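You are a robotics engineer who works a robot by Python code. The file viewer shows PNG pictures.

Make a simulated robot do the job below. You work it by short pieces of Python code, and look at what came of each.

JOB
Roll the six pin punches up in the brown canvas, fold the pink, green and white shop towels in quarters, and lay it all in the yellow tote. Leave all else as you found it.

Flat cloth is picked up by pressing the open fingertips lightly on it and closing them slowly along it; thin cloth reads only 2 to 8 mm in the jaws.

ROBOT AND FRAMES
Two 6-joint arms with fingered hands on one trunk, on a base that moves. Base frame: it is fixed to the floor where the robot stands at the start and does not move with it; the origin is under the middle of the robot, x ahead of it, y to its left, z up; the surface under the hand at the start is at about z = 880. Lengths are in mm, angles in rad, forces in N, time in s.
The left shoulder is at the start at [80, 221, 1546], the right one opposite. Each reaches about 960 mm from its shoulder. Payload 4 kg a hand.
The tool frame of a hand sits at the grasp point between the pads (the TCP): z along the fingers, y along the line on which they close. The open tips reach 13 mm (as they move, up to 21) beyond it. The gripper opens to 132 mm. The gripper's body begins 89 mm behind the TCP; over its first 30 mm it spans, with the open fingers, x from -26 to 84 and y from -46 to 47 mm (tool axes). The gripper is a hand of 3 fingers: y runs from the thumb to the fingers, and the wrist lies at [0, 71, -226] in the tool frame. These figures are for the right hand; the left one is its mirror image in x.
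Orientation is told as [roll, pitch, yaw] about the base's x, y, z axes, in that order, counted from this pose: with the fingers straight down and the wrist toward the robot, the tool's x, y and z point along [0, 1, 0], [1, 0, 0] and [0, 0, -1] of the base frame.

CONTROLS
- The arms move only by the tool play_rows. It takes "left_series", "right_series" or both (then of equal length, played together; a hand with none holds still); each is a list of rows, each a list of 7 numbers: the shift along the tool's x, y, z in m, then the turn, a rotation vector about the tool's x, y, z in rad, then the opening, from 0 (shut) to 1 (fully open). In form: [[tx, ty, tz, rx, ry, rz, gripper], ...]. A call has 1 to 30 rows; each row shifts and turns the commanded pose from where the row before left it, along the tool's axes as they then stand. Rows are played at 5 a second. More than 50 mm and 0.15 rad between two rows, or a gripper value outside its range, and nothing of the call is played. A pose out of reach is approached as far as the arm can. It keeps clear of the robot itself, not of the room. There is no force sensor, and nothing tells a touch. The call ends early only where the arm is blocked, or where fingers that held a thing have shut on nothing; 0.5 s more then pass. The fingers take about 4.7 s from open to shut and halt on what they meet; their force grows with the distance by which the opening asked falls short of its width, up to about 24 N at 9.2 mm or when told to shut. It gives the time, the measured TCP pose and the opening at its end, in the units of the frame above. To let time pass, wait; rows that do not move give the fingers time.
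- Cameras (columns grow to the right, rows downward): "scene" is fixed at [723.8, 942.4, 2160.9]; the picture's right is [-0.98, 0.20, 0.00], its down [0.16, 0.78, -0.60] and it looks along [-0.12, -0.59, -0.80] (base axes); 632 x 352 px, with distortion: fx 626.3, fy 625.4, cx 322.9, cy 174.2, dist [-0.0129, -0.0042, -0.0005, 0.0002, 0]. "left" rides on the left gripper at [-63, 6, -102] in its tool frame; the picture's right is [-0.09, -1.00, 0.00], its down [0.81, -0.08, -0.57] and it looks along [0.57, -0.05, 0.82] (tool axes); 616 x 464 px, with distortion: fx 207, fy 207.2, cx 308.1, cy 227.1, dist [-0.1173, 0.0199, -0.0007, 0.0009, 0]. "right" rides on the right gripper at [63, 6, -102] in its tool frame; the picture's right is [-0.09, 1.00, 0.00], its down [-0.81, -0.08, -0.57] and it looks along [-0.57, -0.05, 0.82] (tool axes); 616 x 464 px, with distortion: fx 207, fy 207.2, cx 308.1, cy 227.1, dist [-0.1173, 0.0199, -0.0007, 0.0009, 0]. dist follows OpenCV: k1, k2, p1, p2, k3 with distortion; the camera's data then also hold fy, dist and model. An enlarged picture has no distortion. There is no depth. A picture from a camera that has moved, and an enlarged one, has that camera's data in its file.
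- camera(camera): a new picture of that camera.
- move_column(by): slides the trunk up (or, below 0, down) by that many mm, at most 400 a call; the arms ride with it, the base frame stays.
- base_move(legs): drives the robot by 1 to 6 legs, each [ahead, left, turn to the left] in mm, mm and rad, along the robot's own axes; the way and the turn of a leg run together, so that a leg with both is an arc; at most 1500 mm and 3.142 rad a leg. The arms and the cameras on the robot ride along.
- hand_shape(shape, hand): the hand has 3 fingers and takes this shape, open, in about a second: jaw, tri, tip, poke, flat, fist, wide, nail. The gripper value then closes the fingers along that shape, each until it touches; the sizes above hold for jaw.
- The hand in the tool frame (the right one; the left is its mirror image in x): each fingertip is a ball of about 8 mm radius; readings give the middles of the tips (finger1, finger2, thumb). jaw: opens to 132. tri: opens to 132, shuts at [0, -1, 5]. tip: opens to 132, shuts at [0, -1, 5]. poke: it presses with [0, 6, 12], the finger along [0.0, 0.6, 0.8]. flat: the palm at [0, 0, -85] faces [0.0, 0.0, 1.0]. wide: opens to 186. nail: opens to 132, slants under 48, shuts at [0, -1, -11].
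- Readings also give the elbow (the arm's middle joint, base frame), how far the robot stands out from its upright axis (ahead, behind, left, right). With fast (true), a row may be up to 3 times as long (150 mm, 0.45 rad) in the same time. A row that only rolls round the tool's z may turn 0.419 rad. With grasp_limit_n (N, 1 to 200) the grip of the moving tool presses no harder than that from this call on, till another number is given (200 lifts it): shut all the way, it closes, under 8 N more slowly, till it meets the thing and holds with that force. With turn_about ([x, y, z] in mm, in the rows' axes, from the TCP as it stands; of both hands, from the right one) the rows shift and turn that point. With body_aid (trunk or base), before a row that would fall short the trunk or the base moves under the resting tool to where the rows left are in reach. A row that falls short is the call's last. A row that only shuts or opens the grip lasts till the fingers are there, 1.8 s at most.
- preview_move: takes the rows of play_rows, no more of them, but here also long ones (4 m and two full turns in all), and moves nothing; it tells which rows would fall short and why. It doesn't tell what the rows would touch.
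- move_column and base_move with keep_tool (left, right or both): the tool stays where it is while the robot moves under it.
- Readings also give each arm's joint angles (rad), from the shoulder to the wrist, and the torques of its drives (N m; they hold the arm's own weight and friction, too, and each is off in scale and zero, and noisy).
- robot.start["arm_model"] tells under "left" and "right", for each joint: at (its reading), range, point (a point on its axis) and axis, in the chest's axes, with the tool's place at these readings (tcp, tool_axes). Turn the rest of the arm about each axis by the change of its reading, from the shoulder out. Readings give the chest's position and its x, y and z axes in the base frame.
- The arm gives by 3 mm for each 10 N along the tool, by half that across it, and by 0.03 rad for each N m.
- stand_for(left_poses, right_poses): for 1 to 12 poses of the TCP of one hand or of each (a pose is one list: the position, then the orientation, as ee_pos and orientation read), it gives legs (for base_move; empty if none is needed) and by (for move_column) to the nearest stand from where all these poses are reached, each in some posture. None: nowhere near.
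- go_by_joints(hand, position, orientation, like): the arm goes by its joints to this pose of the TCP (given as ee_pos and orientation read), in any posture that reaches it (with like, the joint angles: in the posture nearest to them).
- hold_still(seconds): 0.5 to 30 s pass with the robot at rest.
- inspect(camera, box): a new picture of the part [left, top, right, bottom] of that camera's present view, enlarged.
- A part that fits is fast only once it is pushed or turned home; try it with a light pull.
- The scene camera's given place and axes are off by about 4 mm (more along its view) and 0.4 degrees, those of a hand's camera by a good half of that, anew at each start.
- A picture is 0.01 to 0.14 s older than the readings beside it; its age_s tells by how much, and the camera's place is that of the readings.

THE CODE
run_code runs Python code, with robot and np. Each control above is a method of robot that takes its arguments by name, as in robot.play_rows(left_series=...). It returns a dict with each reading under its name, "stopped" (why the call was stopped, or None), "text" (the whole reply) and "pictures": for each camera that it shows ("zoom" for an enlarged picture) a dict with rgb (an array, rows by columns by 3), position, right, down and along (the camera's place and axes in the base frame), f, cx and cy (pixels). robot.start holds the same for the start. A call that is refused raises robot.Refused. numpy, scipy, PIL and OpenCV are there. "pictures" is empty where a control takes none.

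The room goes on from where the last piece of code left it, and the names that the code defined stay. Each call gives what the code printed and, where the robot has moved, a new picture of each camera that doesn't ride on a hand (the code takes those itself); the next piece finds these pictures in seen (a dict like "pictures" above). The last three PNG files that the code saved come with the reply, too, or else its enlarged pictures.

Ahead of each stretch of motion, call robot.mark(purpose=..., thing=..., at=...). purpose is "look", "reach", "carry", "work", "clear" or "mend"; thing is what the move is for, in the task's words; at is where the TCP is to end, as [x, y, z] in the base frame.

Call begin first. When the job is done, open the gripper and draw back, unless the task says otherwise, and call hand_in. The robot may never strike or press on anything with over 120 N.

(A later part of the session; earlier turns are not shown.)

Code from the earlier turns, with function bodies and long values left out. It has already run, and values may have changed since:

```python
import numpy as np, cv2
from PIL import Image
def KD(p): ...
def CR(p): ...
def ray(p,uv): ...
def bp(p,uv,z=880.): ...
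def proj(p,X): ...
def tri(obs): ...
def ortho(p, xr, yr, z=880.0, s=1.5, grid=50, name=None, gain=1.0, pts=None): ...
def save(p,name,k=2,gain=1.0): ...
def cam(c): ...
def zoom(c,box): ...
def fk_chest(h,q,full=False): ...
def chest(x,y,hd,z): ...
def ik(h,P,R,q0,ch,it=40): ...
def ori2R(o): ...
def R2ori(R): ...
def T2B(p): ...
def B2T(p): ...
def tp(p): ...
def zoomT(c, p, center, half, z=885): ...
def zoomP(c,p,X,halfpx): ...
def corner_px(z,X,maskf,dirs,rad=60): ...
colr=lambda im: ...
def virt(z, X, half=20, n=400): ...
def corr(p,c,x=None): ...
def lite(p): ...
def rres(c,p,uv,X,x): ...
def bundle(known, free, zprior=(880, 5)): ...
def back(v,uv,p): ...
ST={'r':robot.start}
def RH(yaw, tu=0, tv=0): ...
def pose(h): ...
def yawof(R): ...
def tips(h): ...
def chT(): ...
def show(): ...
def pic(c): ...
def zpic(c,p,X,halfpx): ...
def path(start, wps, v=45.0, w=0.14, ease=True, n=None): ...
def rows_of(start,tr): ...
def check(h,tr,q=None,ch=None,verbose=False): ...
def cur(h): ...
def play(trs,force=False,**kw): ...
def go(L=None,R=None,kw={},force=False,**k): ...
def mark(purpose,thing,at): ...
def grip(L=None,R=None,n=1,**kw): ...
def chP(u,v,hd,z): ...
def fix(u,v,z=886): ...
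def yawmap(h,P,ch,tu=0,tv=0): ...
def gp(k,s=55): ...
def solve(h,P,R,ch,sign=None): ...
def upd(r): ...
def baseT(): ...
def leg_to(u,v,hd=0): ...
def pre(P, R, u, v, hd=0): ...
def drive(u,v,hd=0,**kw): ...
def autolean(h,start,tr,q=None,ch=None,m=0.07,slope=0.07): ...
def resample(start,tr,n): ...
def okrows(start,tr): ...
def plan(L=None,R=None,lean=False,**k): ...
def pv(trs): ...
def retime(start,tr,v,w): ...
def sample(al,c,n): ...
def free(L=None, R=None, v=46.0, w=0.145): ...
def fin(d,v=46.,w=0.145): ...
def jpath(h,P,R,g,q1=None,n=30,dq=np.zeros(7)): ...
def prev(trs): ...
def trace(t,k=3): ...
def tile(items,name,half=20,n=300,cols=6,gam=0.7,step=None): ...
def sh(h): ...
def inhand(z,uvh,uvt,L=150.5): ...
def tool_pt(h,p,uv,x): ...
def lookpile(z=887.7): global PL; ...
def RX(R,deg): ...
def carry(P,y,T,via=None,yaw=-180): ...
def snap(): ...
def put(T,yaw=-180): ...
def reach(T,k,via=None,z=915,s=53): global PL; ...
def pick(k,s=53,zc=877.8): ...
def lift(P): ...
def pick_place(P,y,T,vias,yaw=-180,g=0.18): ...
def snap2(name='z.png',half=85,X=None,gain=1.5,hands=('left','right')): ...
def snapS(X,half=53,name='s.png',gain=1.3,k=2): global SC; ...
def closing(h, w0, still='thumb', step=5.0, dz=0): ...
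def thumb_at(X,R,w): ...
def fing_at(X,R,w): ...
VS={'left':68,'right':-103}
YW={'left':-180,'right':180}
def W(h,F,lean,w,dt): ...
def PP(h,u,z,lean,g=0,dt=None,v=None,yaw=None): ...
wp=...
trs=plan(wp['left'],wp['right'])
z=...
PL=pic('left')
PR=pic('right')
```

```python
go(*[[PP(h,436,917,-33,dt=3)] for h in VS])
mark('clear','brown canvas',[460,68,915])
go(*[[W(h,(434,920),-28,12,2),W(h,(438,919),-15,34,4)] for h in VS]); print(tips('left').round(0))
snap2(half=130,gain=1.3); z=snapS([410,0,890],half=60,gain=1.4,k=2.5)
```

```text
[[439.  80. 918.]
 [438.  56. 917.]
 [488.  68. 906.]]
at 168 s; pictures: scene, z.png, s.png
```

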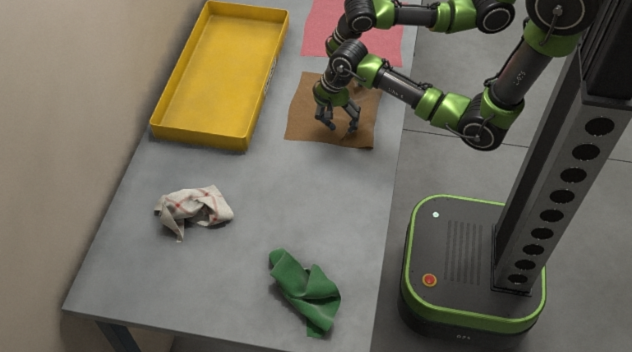

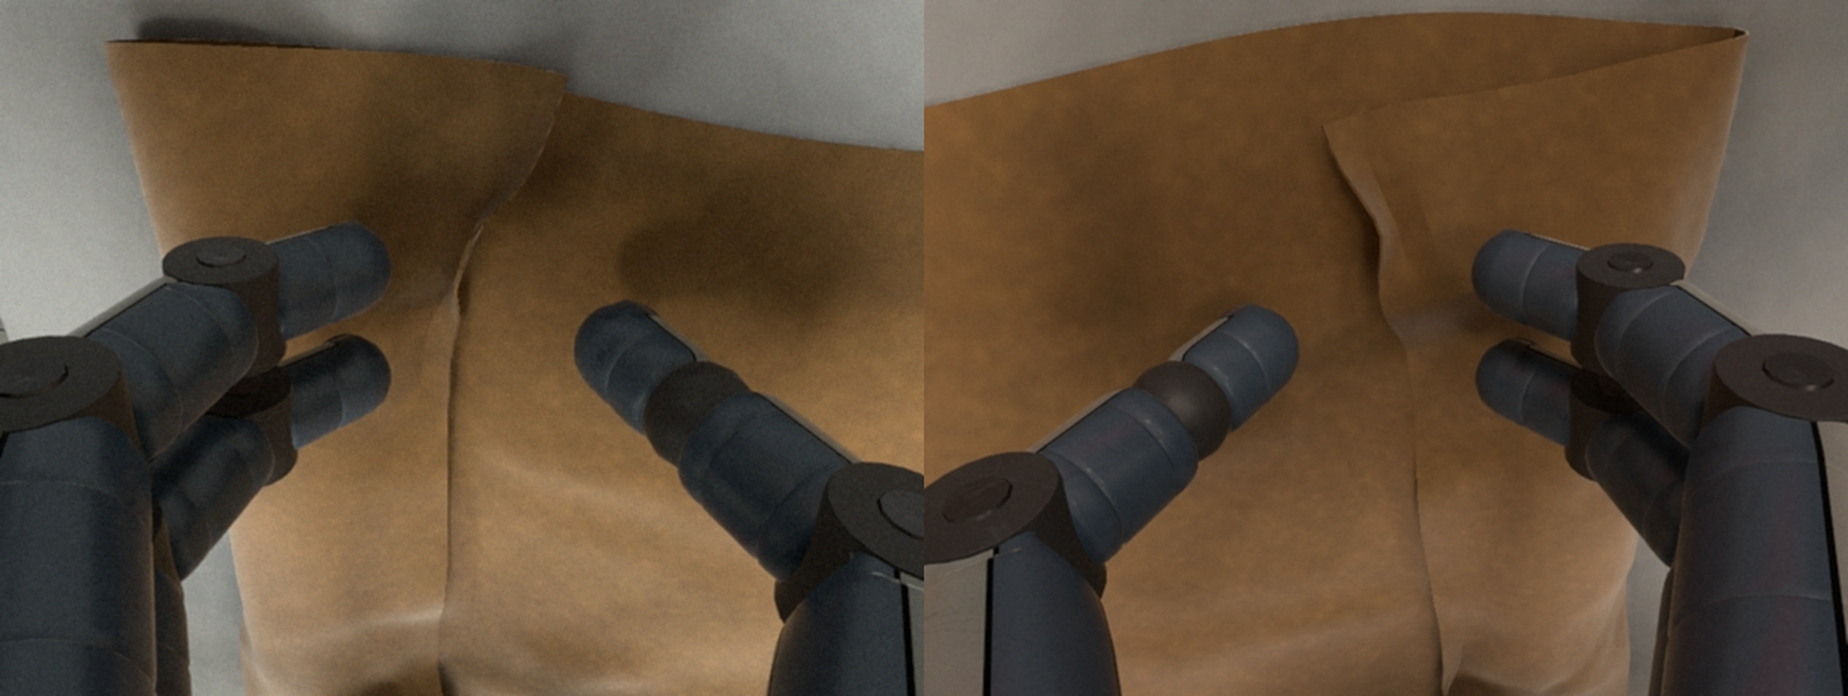

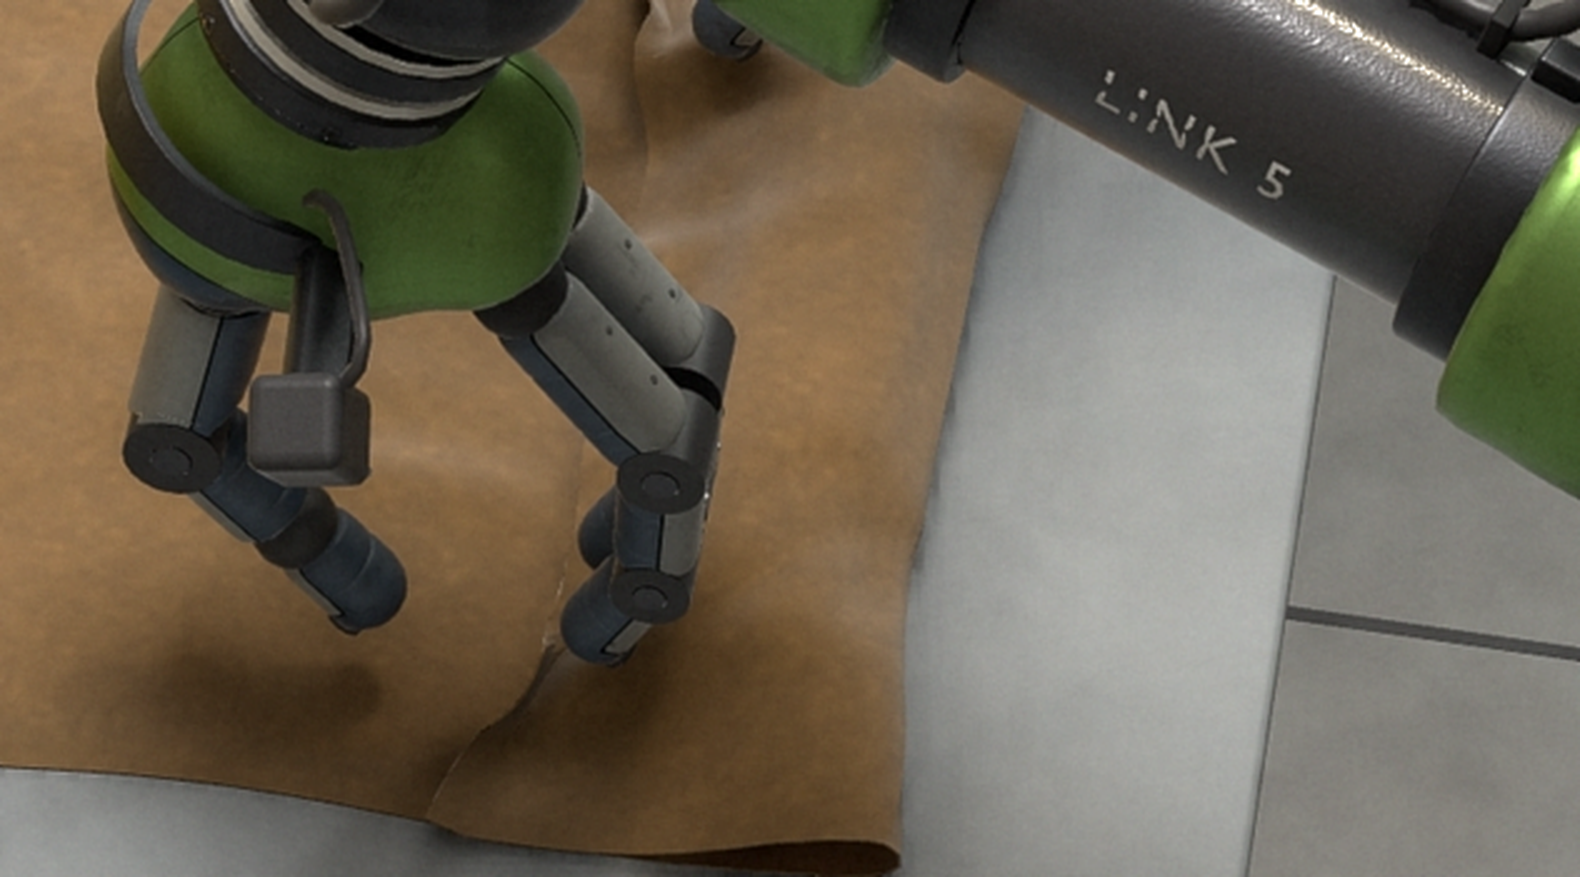

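```python
g=52/132
mark('reach','brown canvas',[572,68,893])
trs=plan(*[[([500,VS[h],932],RH(YW[h],-6),0.35),([570,VS[h],918],RH(YW[h],-1.5),g)] for h in VS])
if prev(trs):
    play(trs); sh('left'); sh('right')
    PL=pic('left');PR=pic('right')
    ortho(PL,(420,660),(-40,140),z=882,s=3.5,grid=20,name='left.png',gain=1.4); ortho(PR,(420,660),(-180,0),z=882,s=3.5,grid=20,name='right.png',gain=1.4)
    Image.fromarray(np.hstack([np.array(Image.open(f)) for f in('left.png','right.png')])).save('oo.png')
    import os
    for f in('left.png','right.png'): os.remove(f)
```

```text
left [570.7  68.3 918.4] cmd z 918.0 w 50.9 tips z [914.3 913.4 913.3] tq 11.95 6.65 
right [ 570.7 -102.4  917.5] cmd z 918.0 w 51.8 tips z [913.3 913.7 913. ] tq 11.87 8.0
at 169 s; pictures: scene, oo.png
```

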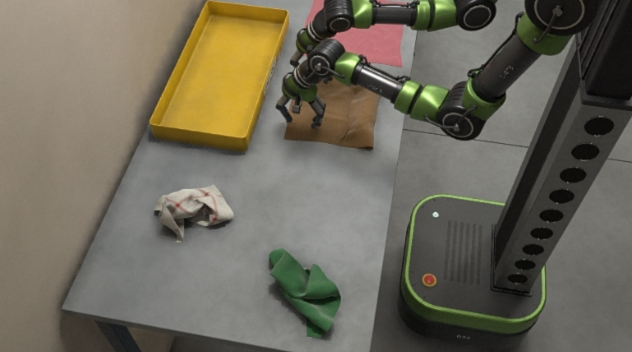

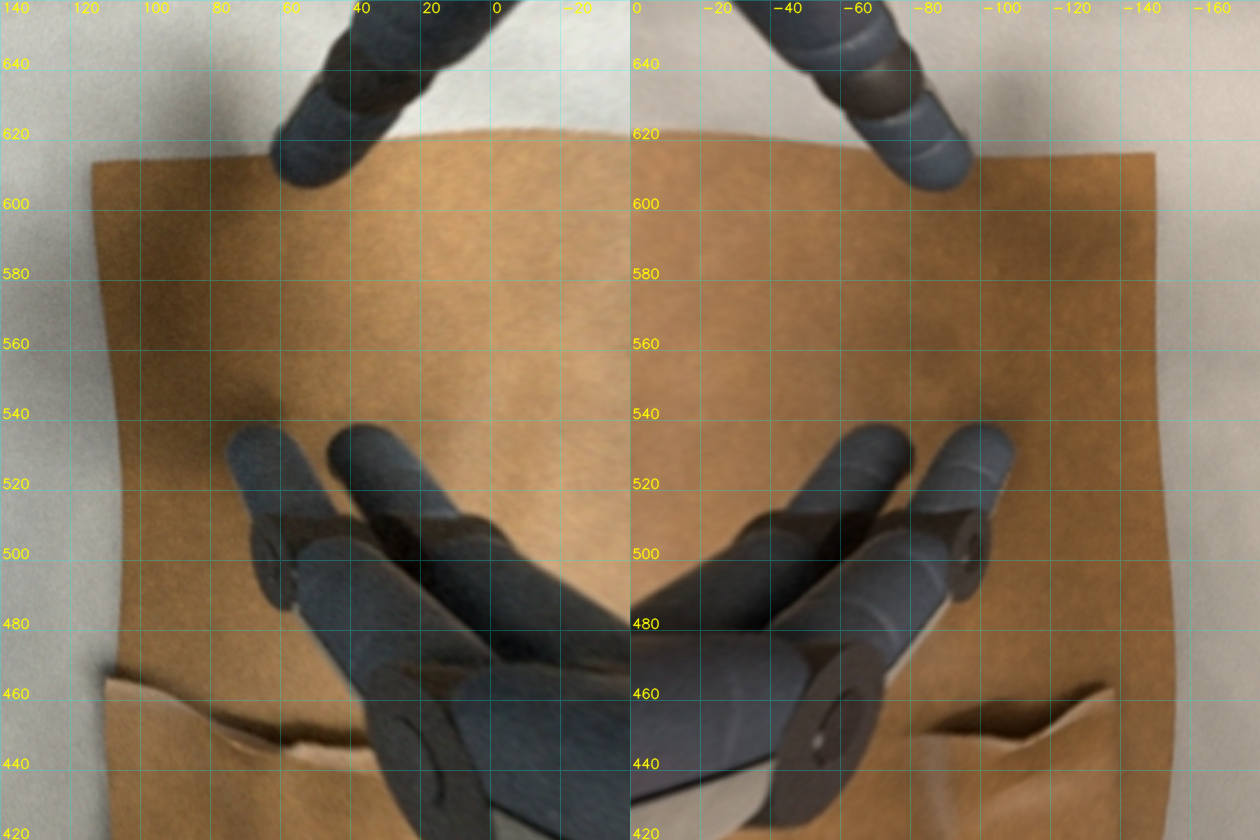

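```python
go(*[[([573,VS[h],903],None,g,12),([573,VS[h],893.3],None,g,5)] for h in VS]); sh('left'); sh('right')
mark('work','brown canvas',[547,68,893])
play({h:closing(h,52,'fingers',step=4.5) for h in VS}); sh('left'); sh('right'); print(ST['r']['left_fingertips'],ST['r']['right_fingertips'])
snap2(half=120); snapS([550,60,885],gain=1.5)
```

```text
left [573.9  68.1 895.6] cmd z 893.3 w 50.7 tips z [891.3 890.5 890.7] tq 11.34 5.22 
right [ 573.9 -102.1  895.4] cmd z 893.3 w 51.8 tips z [891.3 891.4 891.2] tq 10.67 6.68 
left [547.5  67.7 892.3] cmd z 893.3 w 8.2 tips z [889.5 889.3 892.2] tq 11.35 6.24 
right [ 548.8 -101.7  895.4] cmd z 893.3 w 0.0 tips z [889.1 889.5 891. ] tq 7.9 4.02 
[[-12.4, 6.4, 3.0], [11.8, 7.2, 3.2], [0.0, -4.5, 0.0]] [[11.5, 4.2, 6.4], [-11.6, 4.4, 6.0], [-0.4, -6.5, 4.2]]
at 175 s; pictures: scene, z.png, s.png
```

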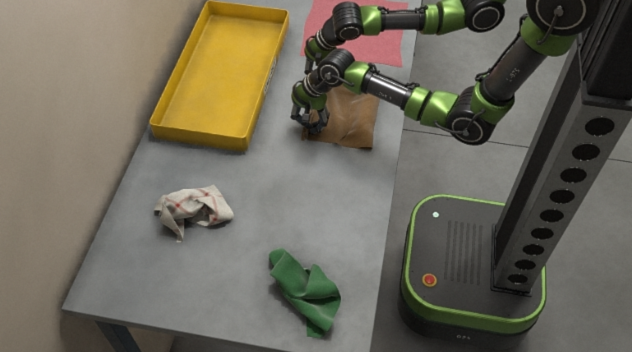

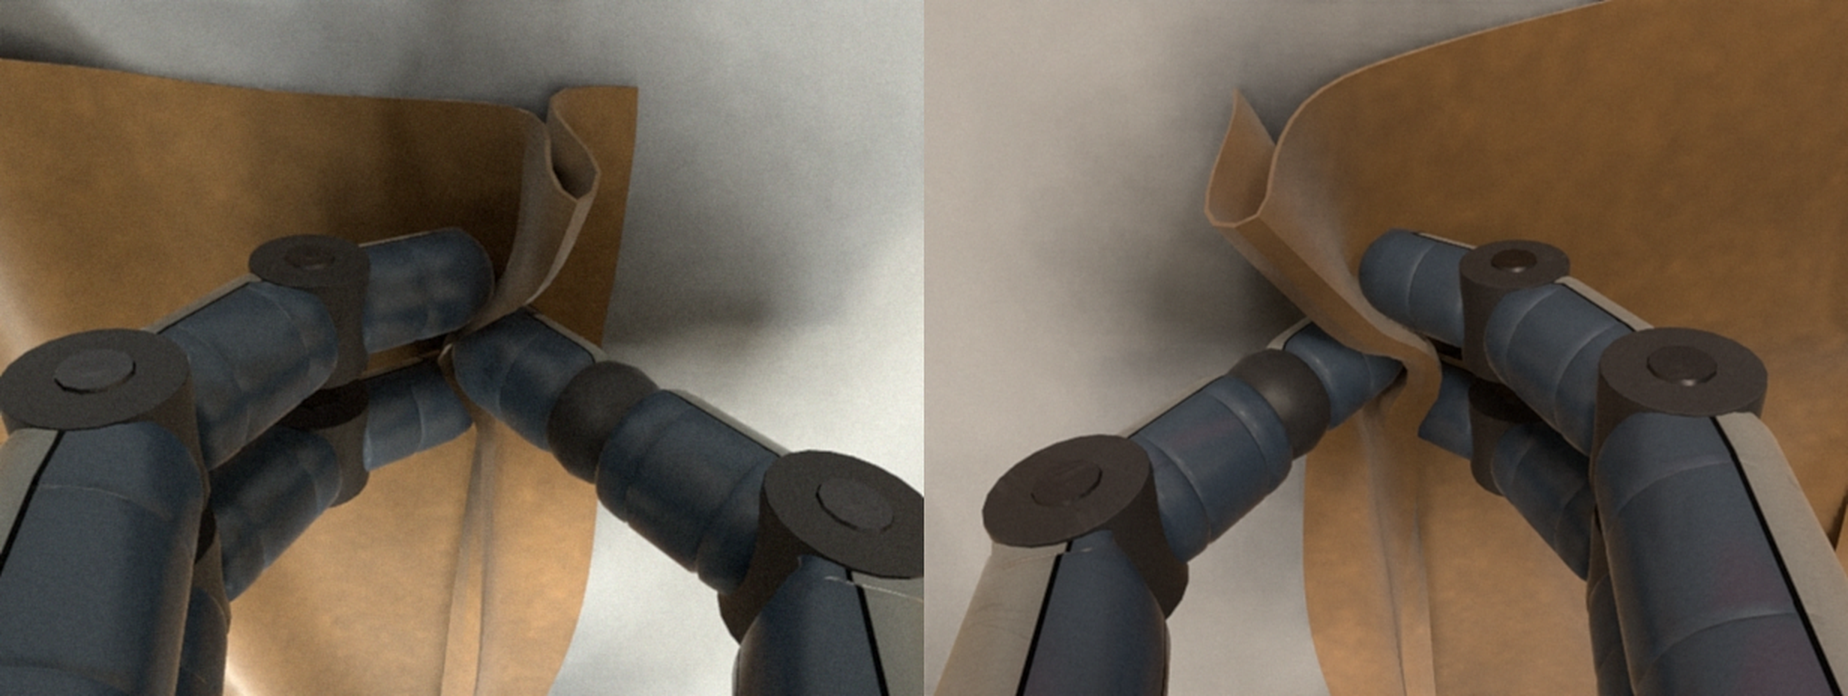

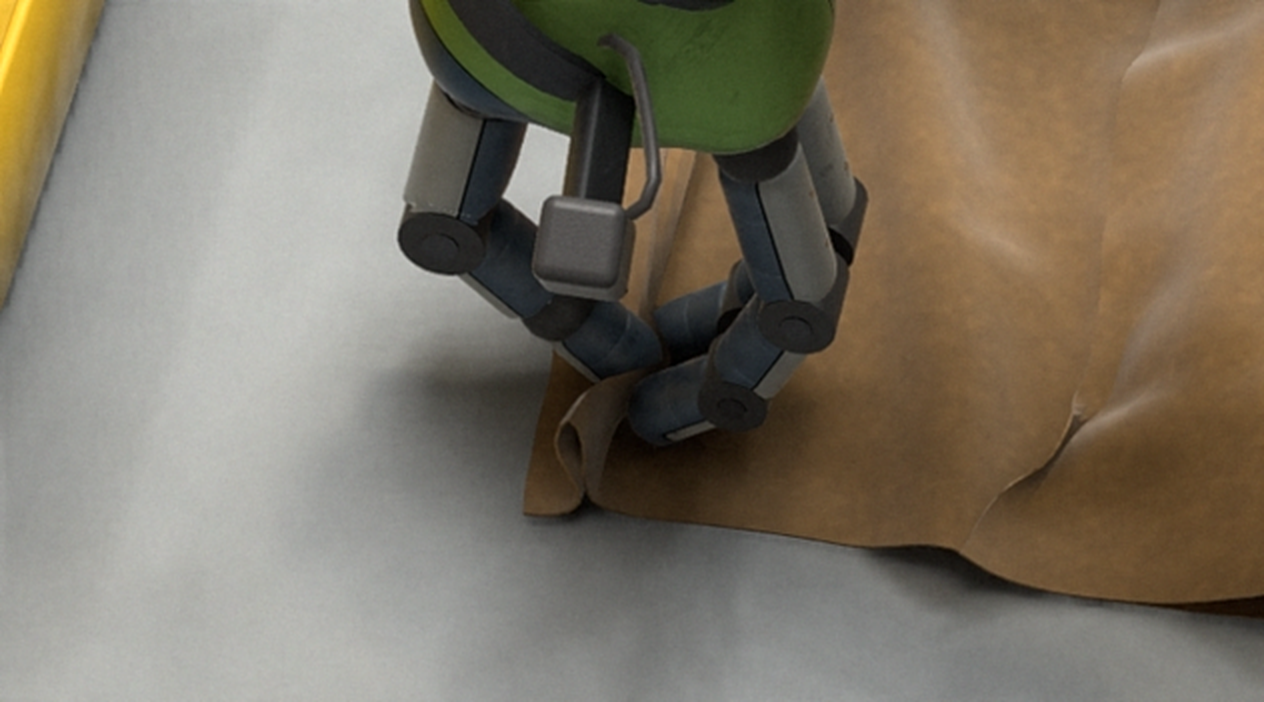

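```python
wp={h:[PP(h,541,915,0,dt=2),PP(h,510,950,5,dt=2.5),PP(h,465,971,10,dt=2.5)] for h in VS}
mark('work','brown canvas',PP('left',360,906,30)[0])
go(wp['left'],wp['right']); sh('left'); sh('right')
snap2(half=150,X=None); snapS([450,60,900],gain=1.5)
```

```text
left [465.7  67.7 975. ] cmd z 975.9 w 8.2 tips z [970.9 970.6 975.8] tq 5.12 7.18 
right [ 465.4 -102.2  975.2] cmd z 975.9 w 0.0 tips z [968.1 968.6 972.4] tq 5.44 7.82
at 177 s; pictures: scene, z.png, s.png
```

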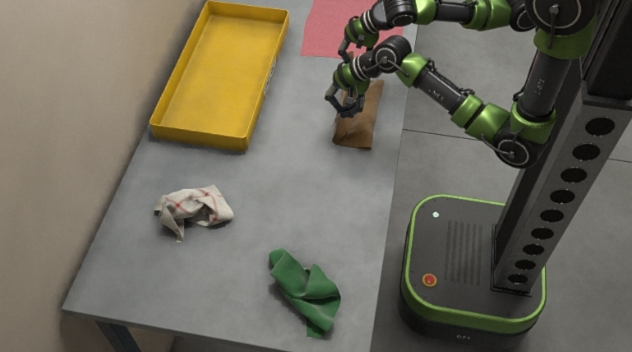

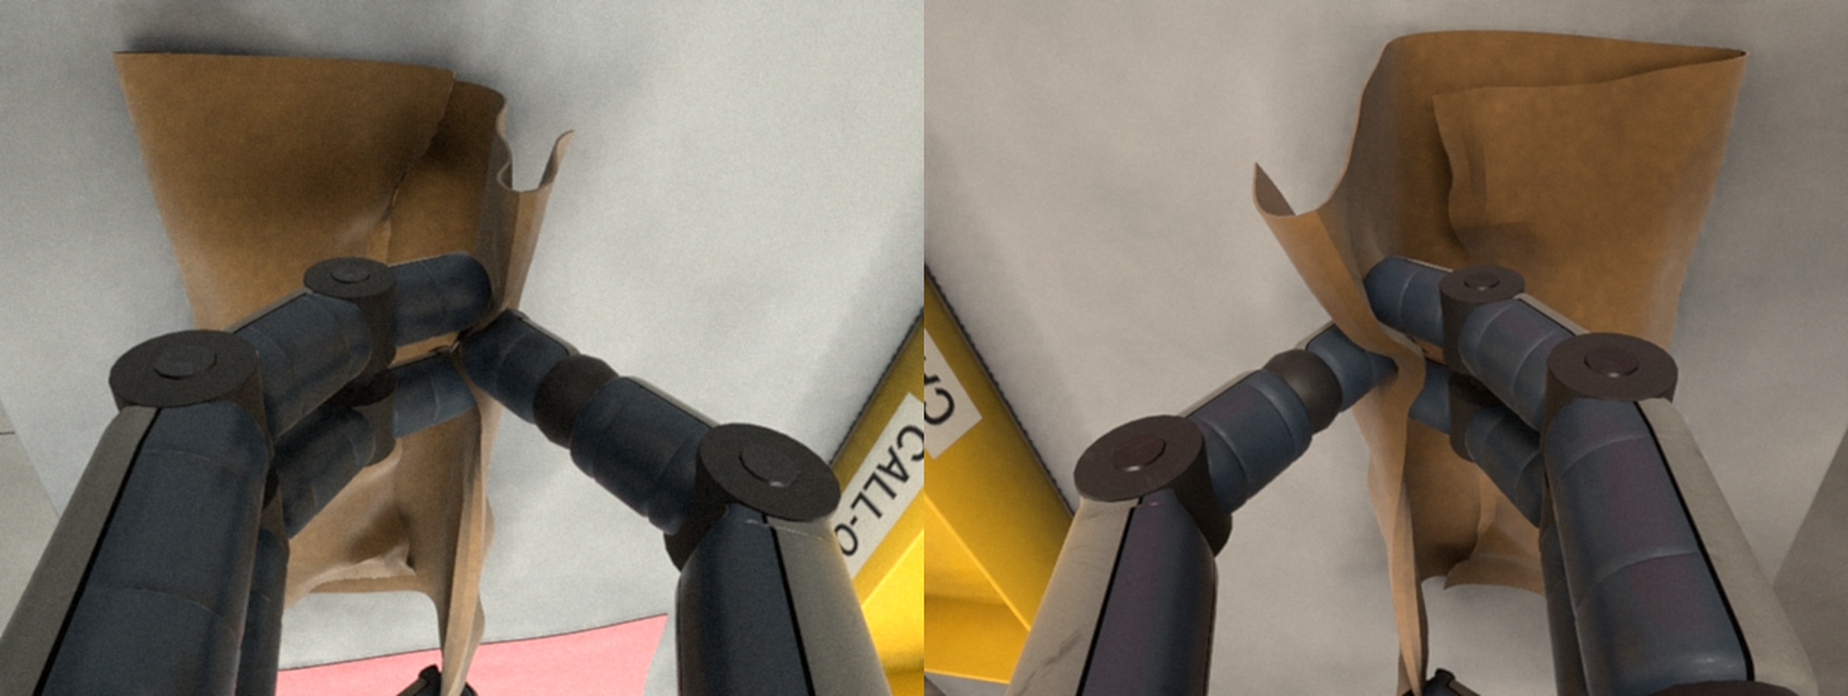

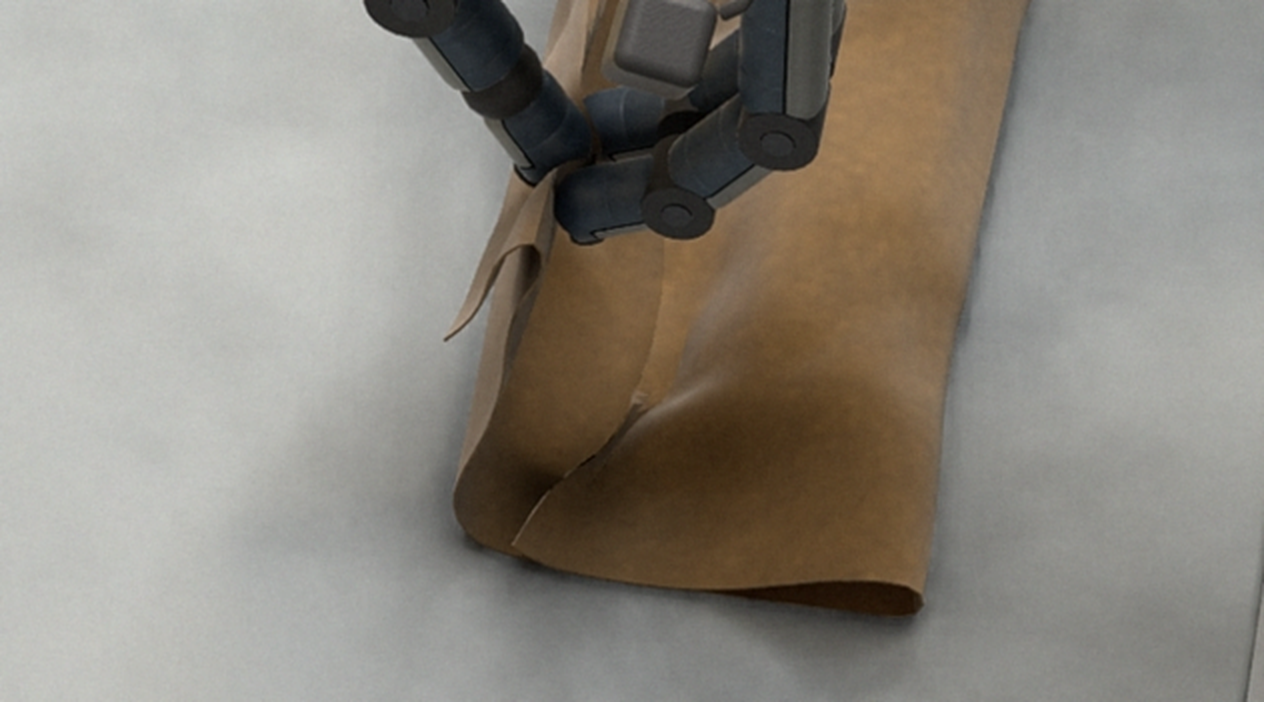

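```python
wp={h:[PP(h,422,961,17,dt=2.5),PP(h,388,938,24,dt=2.5),PP(h,366,917,30,dt=3)] for h in VS}
go(wp['left'],wp['right']); sh('left'); sh('right')
snap2(half=150); z=snapS([410,30,890],gain=1.5,half=60,k=2.5)
ortho(z,(320,500),(-170,140),z=893,s=4,grid=20,name='o.png',gain=1.4)
```

```text
left [364.3  67.8 920.3] cmd z 921.3 w 8.0 tips z [914.5 913.9 922.3] tq -2.13 6.35 
right [ 363.8 -102.3  920.6] cmd z 921.3 w 0.0 tips z [913.  913.2 919.7] tq -2.84 7.2
at 181 s; pictures: scene, z.png, s.png, o.png
```

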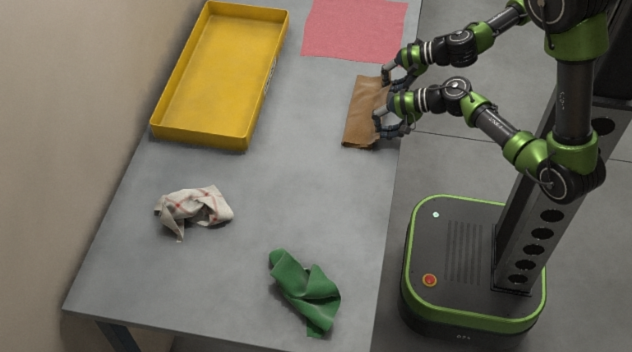

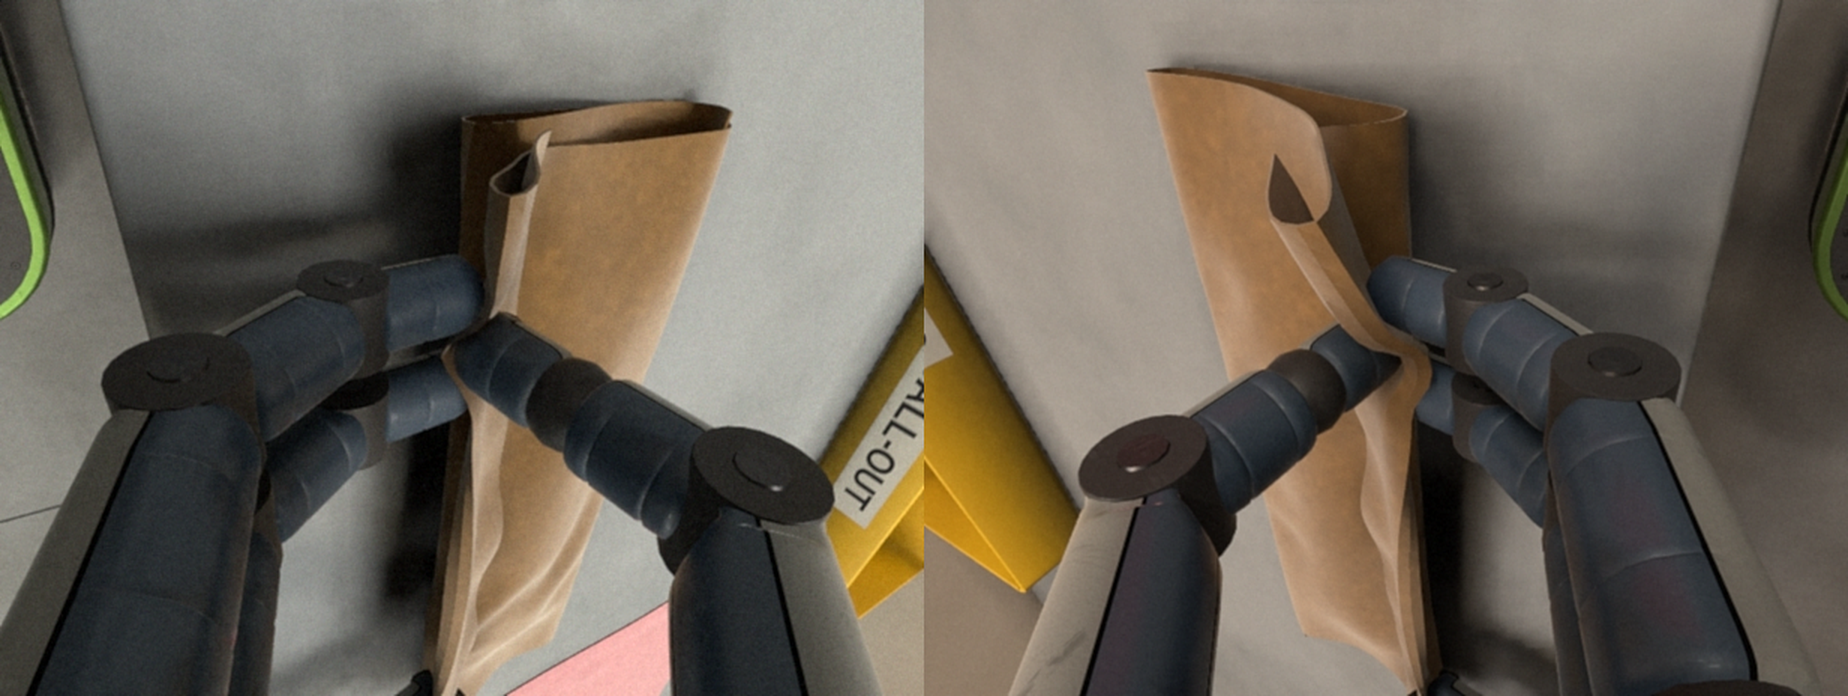

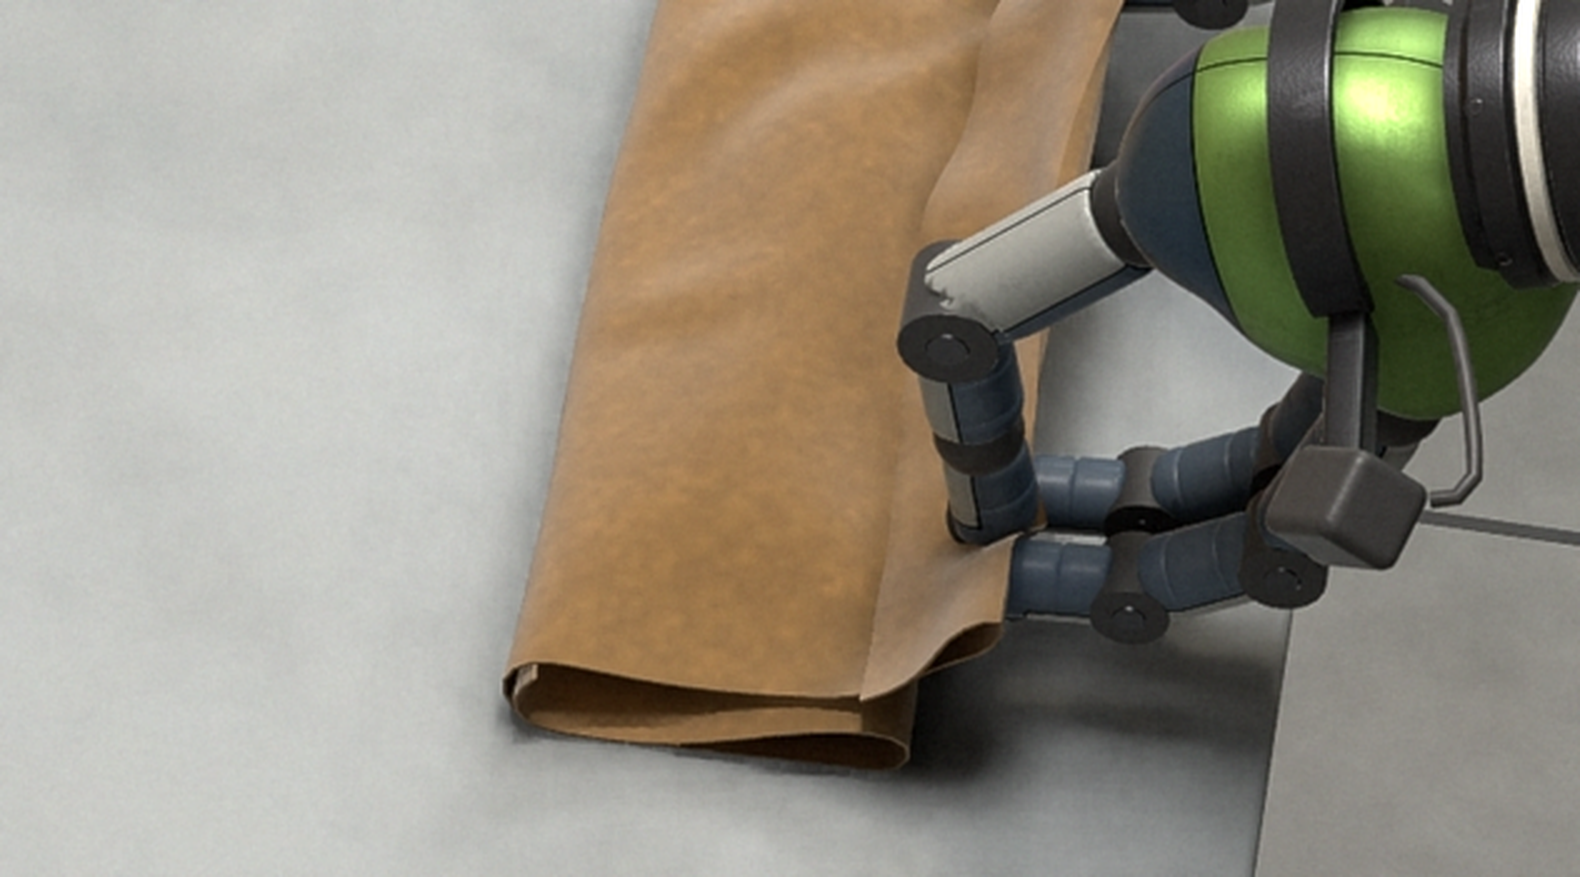

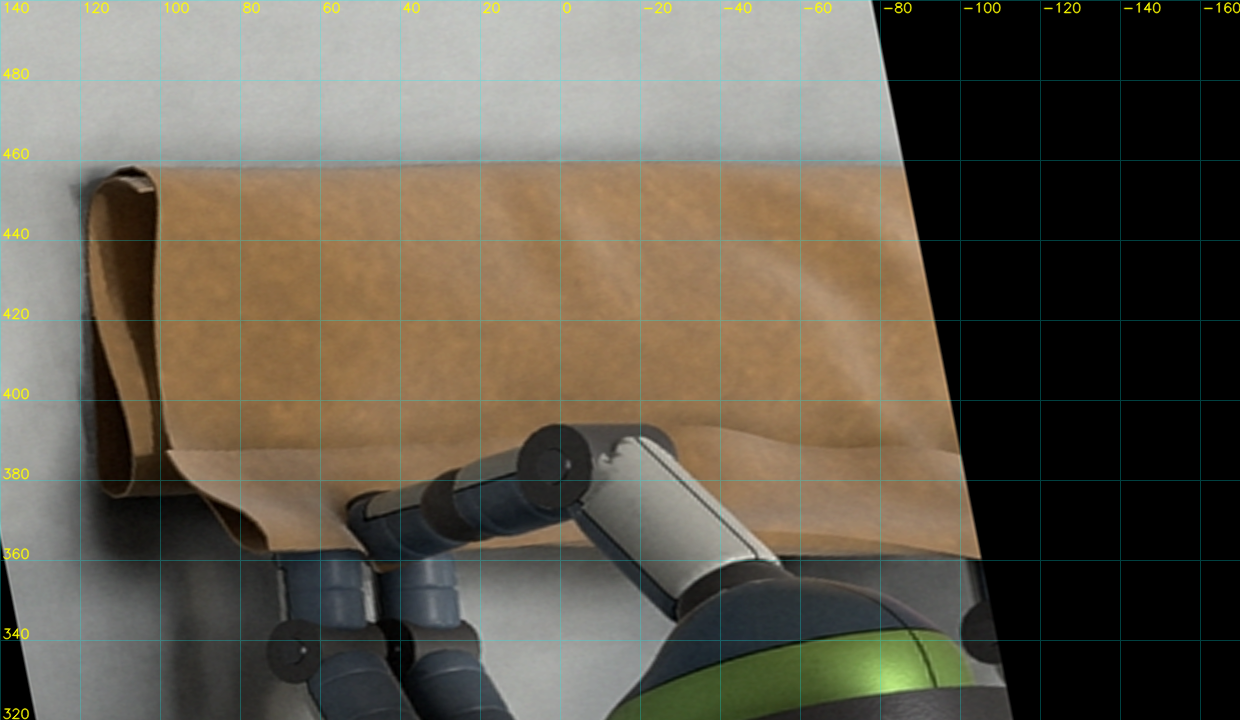

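```python
wp={h:[PP(h,354,909,30,dt=2),PP(h,345,904,30,dt=2.5)] for h in VS}
go(wp['left'],wp['right']); sh('left'); sh('right')
snap2(half=150); z=snapS([400,20,890],gain=1.5,half=64,k=2.5)
ortho(z,(310,490),(-170,140),z=893,s=4,grid=20,name='o.png',gain=1.4)
```

```text
left [343.2  67.3 907.4] cmd z 908.3 w 8.0 tips z [901.6 901.  909.4] tq -1.75 6.33 
right [ 343.2 -102.6  907.3] cmd z 908.3 w 0.0 tips z [899.7 899.9 906.4] tq -2.46 6.37
at 187 s; pictures: scene, z.png, s.png, o.png
```

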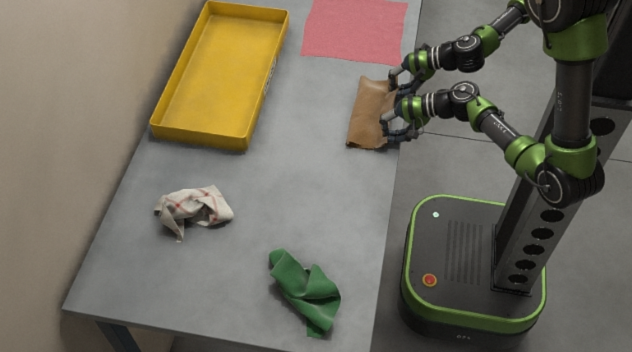

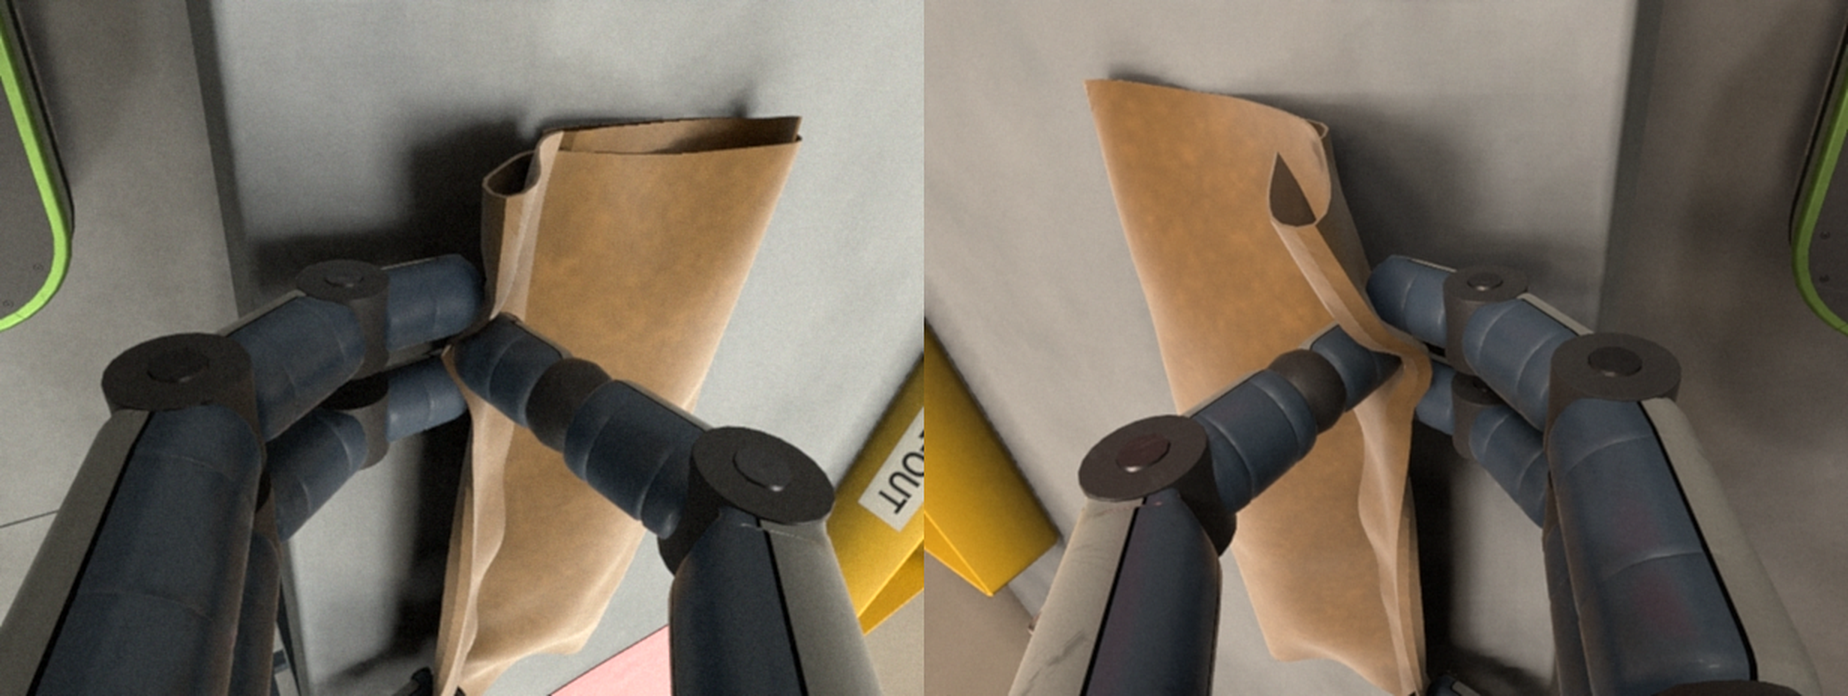

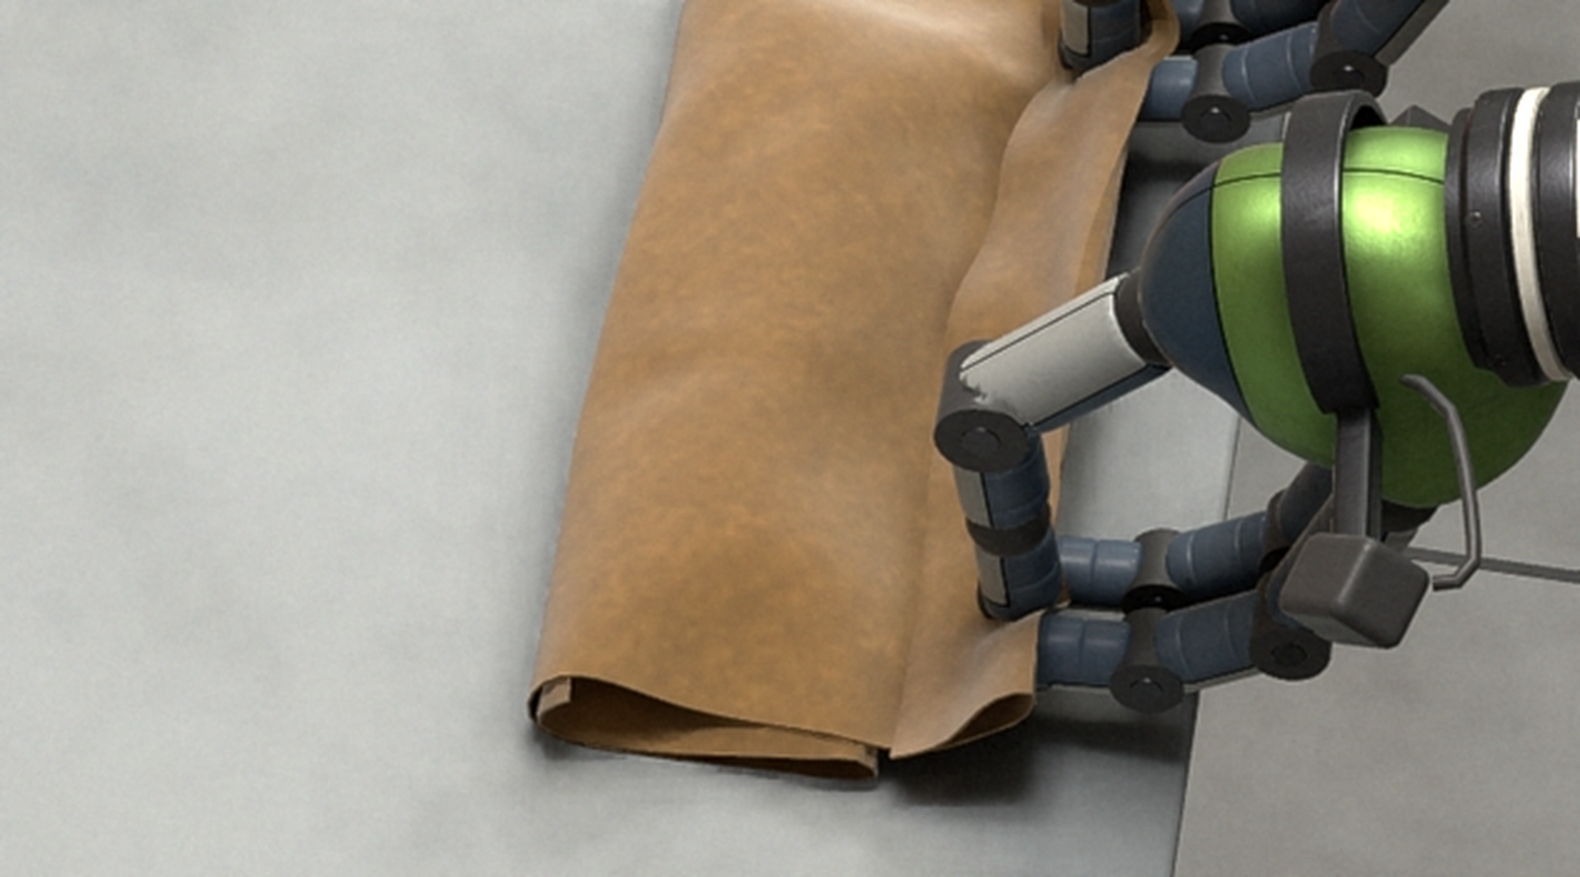

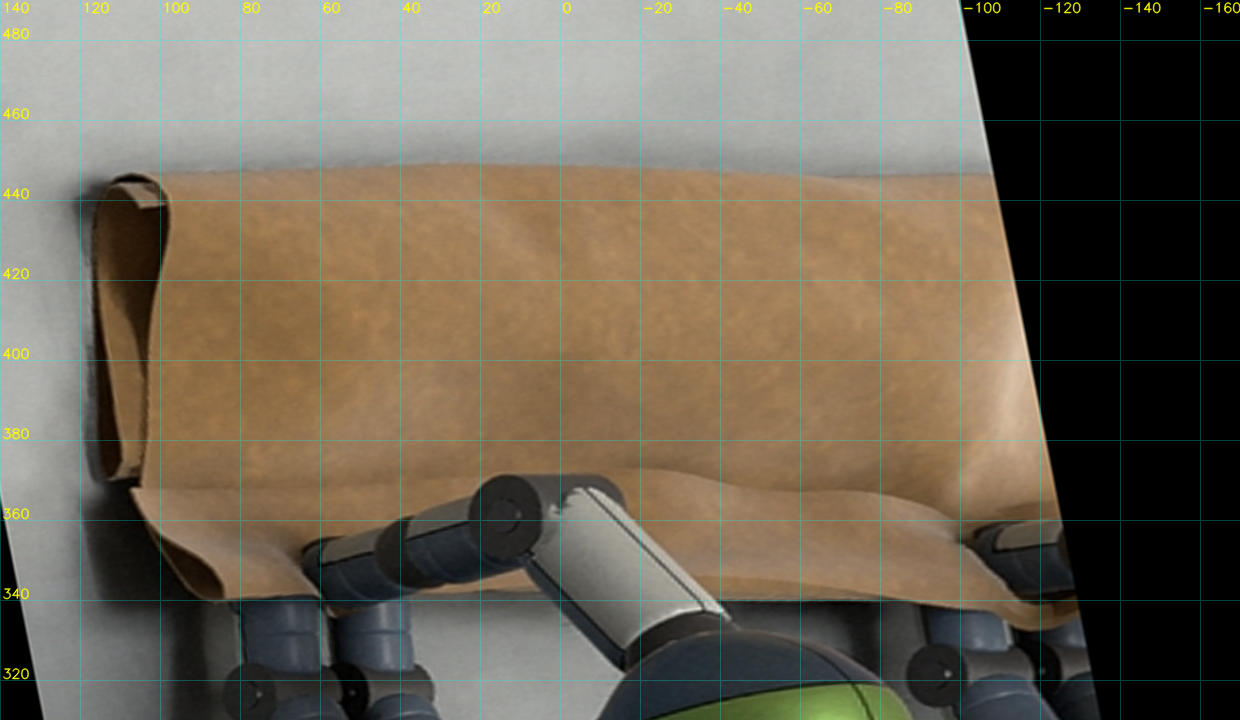

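```python
mark('clear','brown canvas',[335,68,915])
def TH_(h,X,lean,w,dt): 
    Rr=RH(YW[h],lean); return (thumb_at([X[0],VS[h],X[1]],Rr,w),Rr,w/132,-dt)
go(*[[TH_(h,(350,908),22,14,2),TH_(h,(350,912),12,30,3)] for h in VS]); print(tips('left').round(0))
snap2(half=150); z=snapS([380,20,890],gain=1.5,half=64,k=2.5)
```

```text
[[305.  80. 900.]
 [304.  55. 899.]
 [350.  67. 910.]]
at 189 s; pictures: scene, z.png, s.png
```

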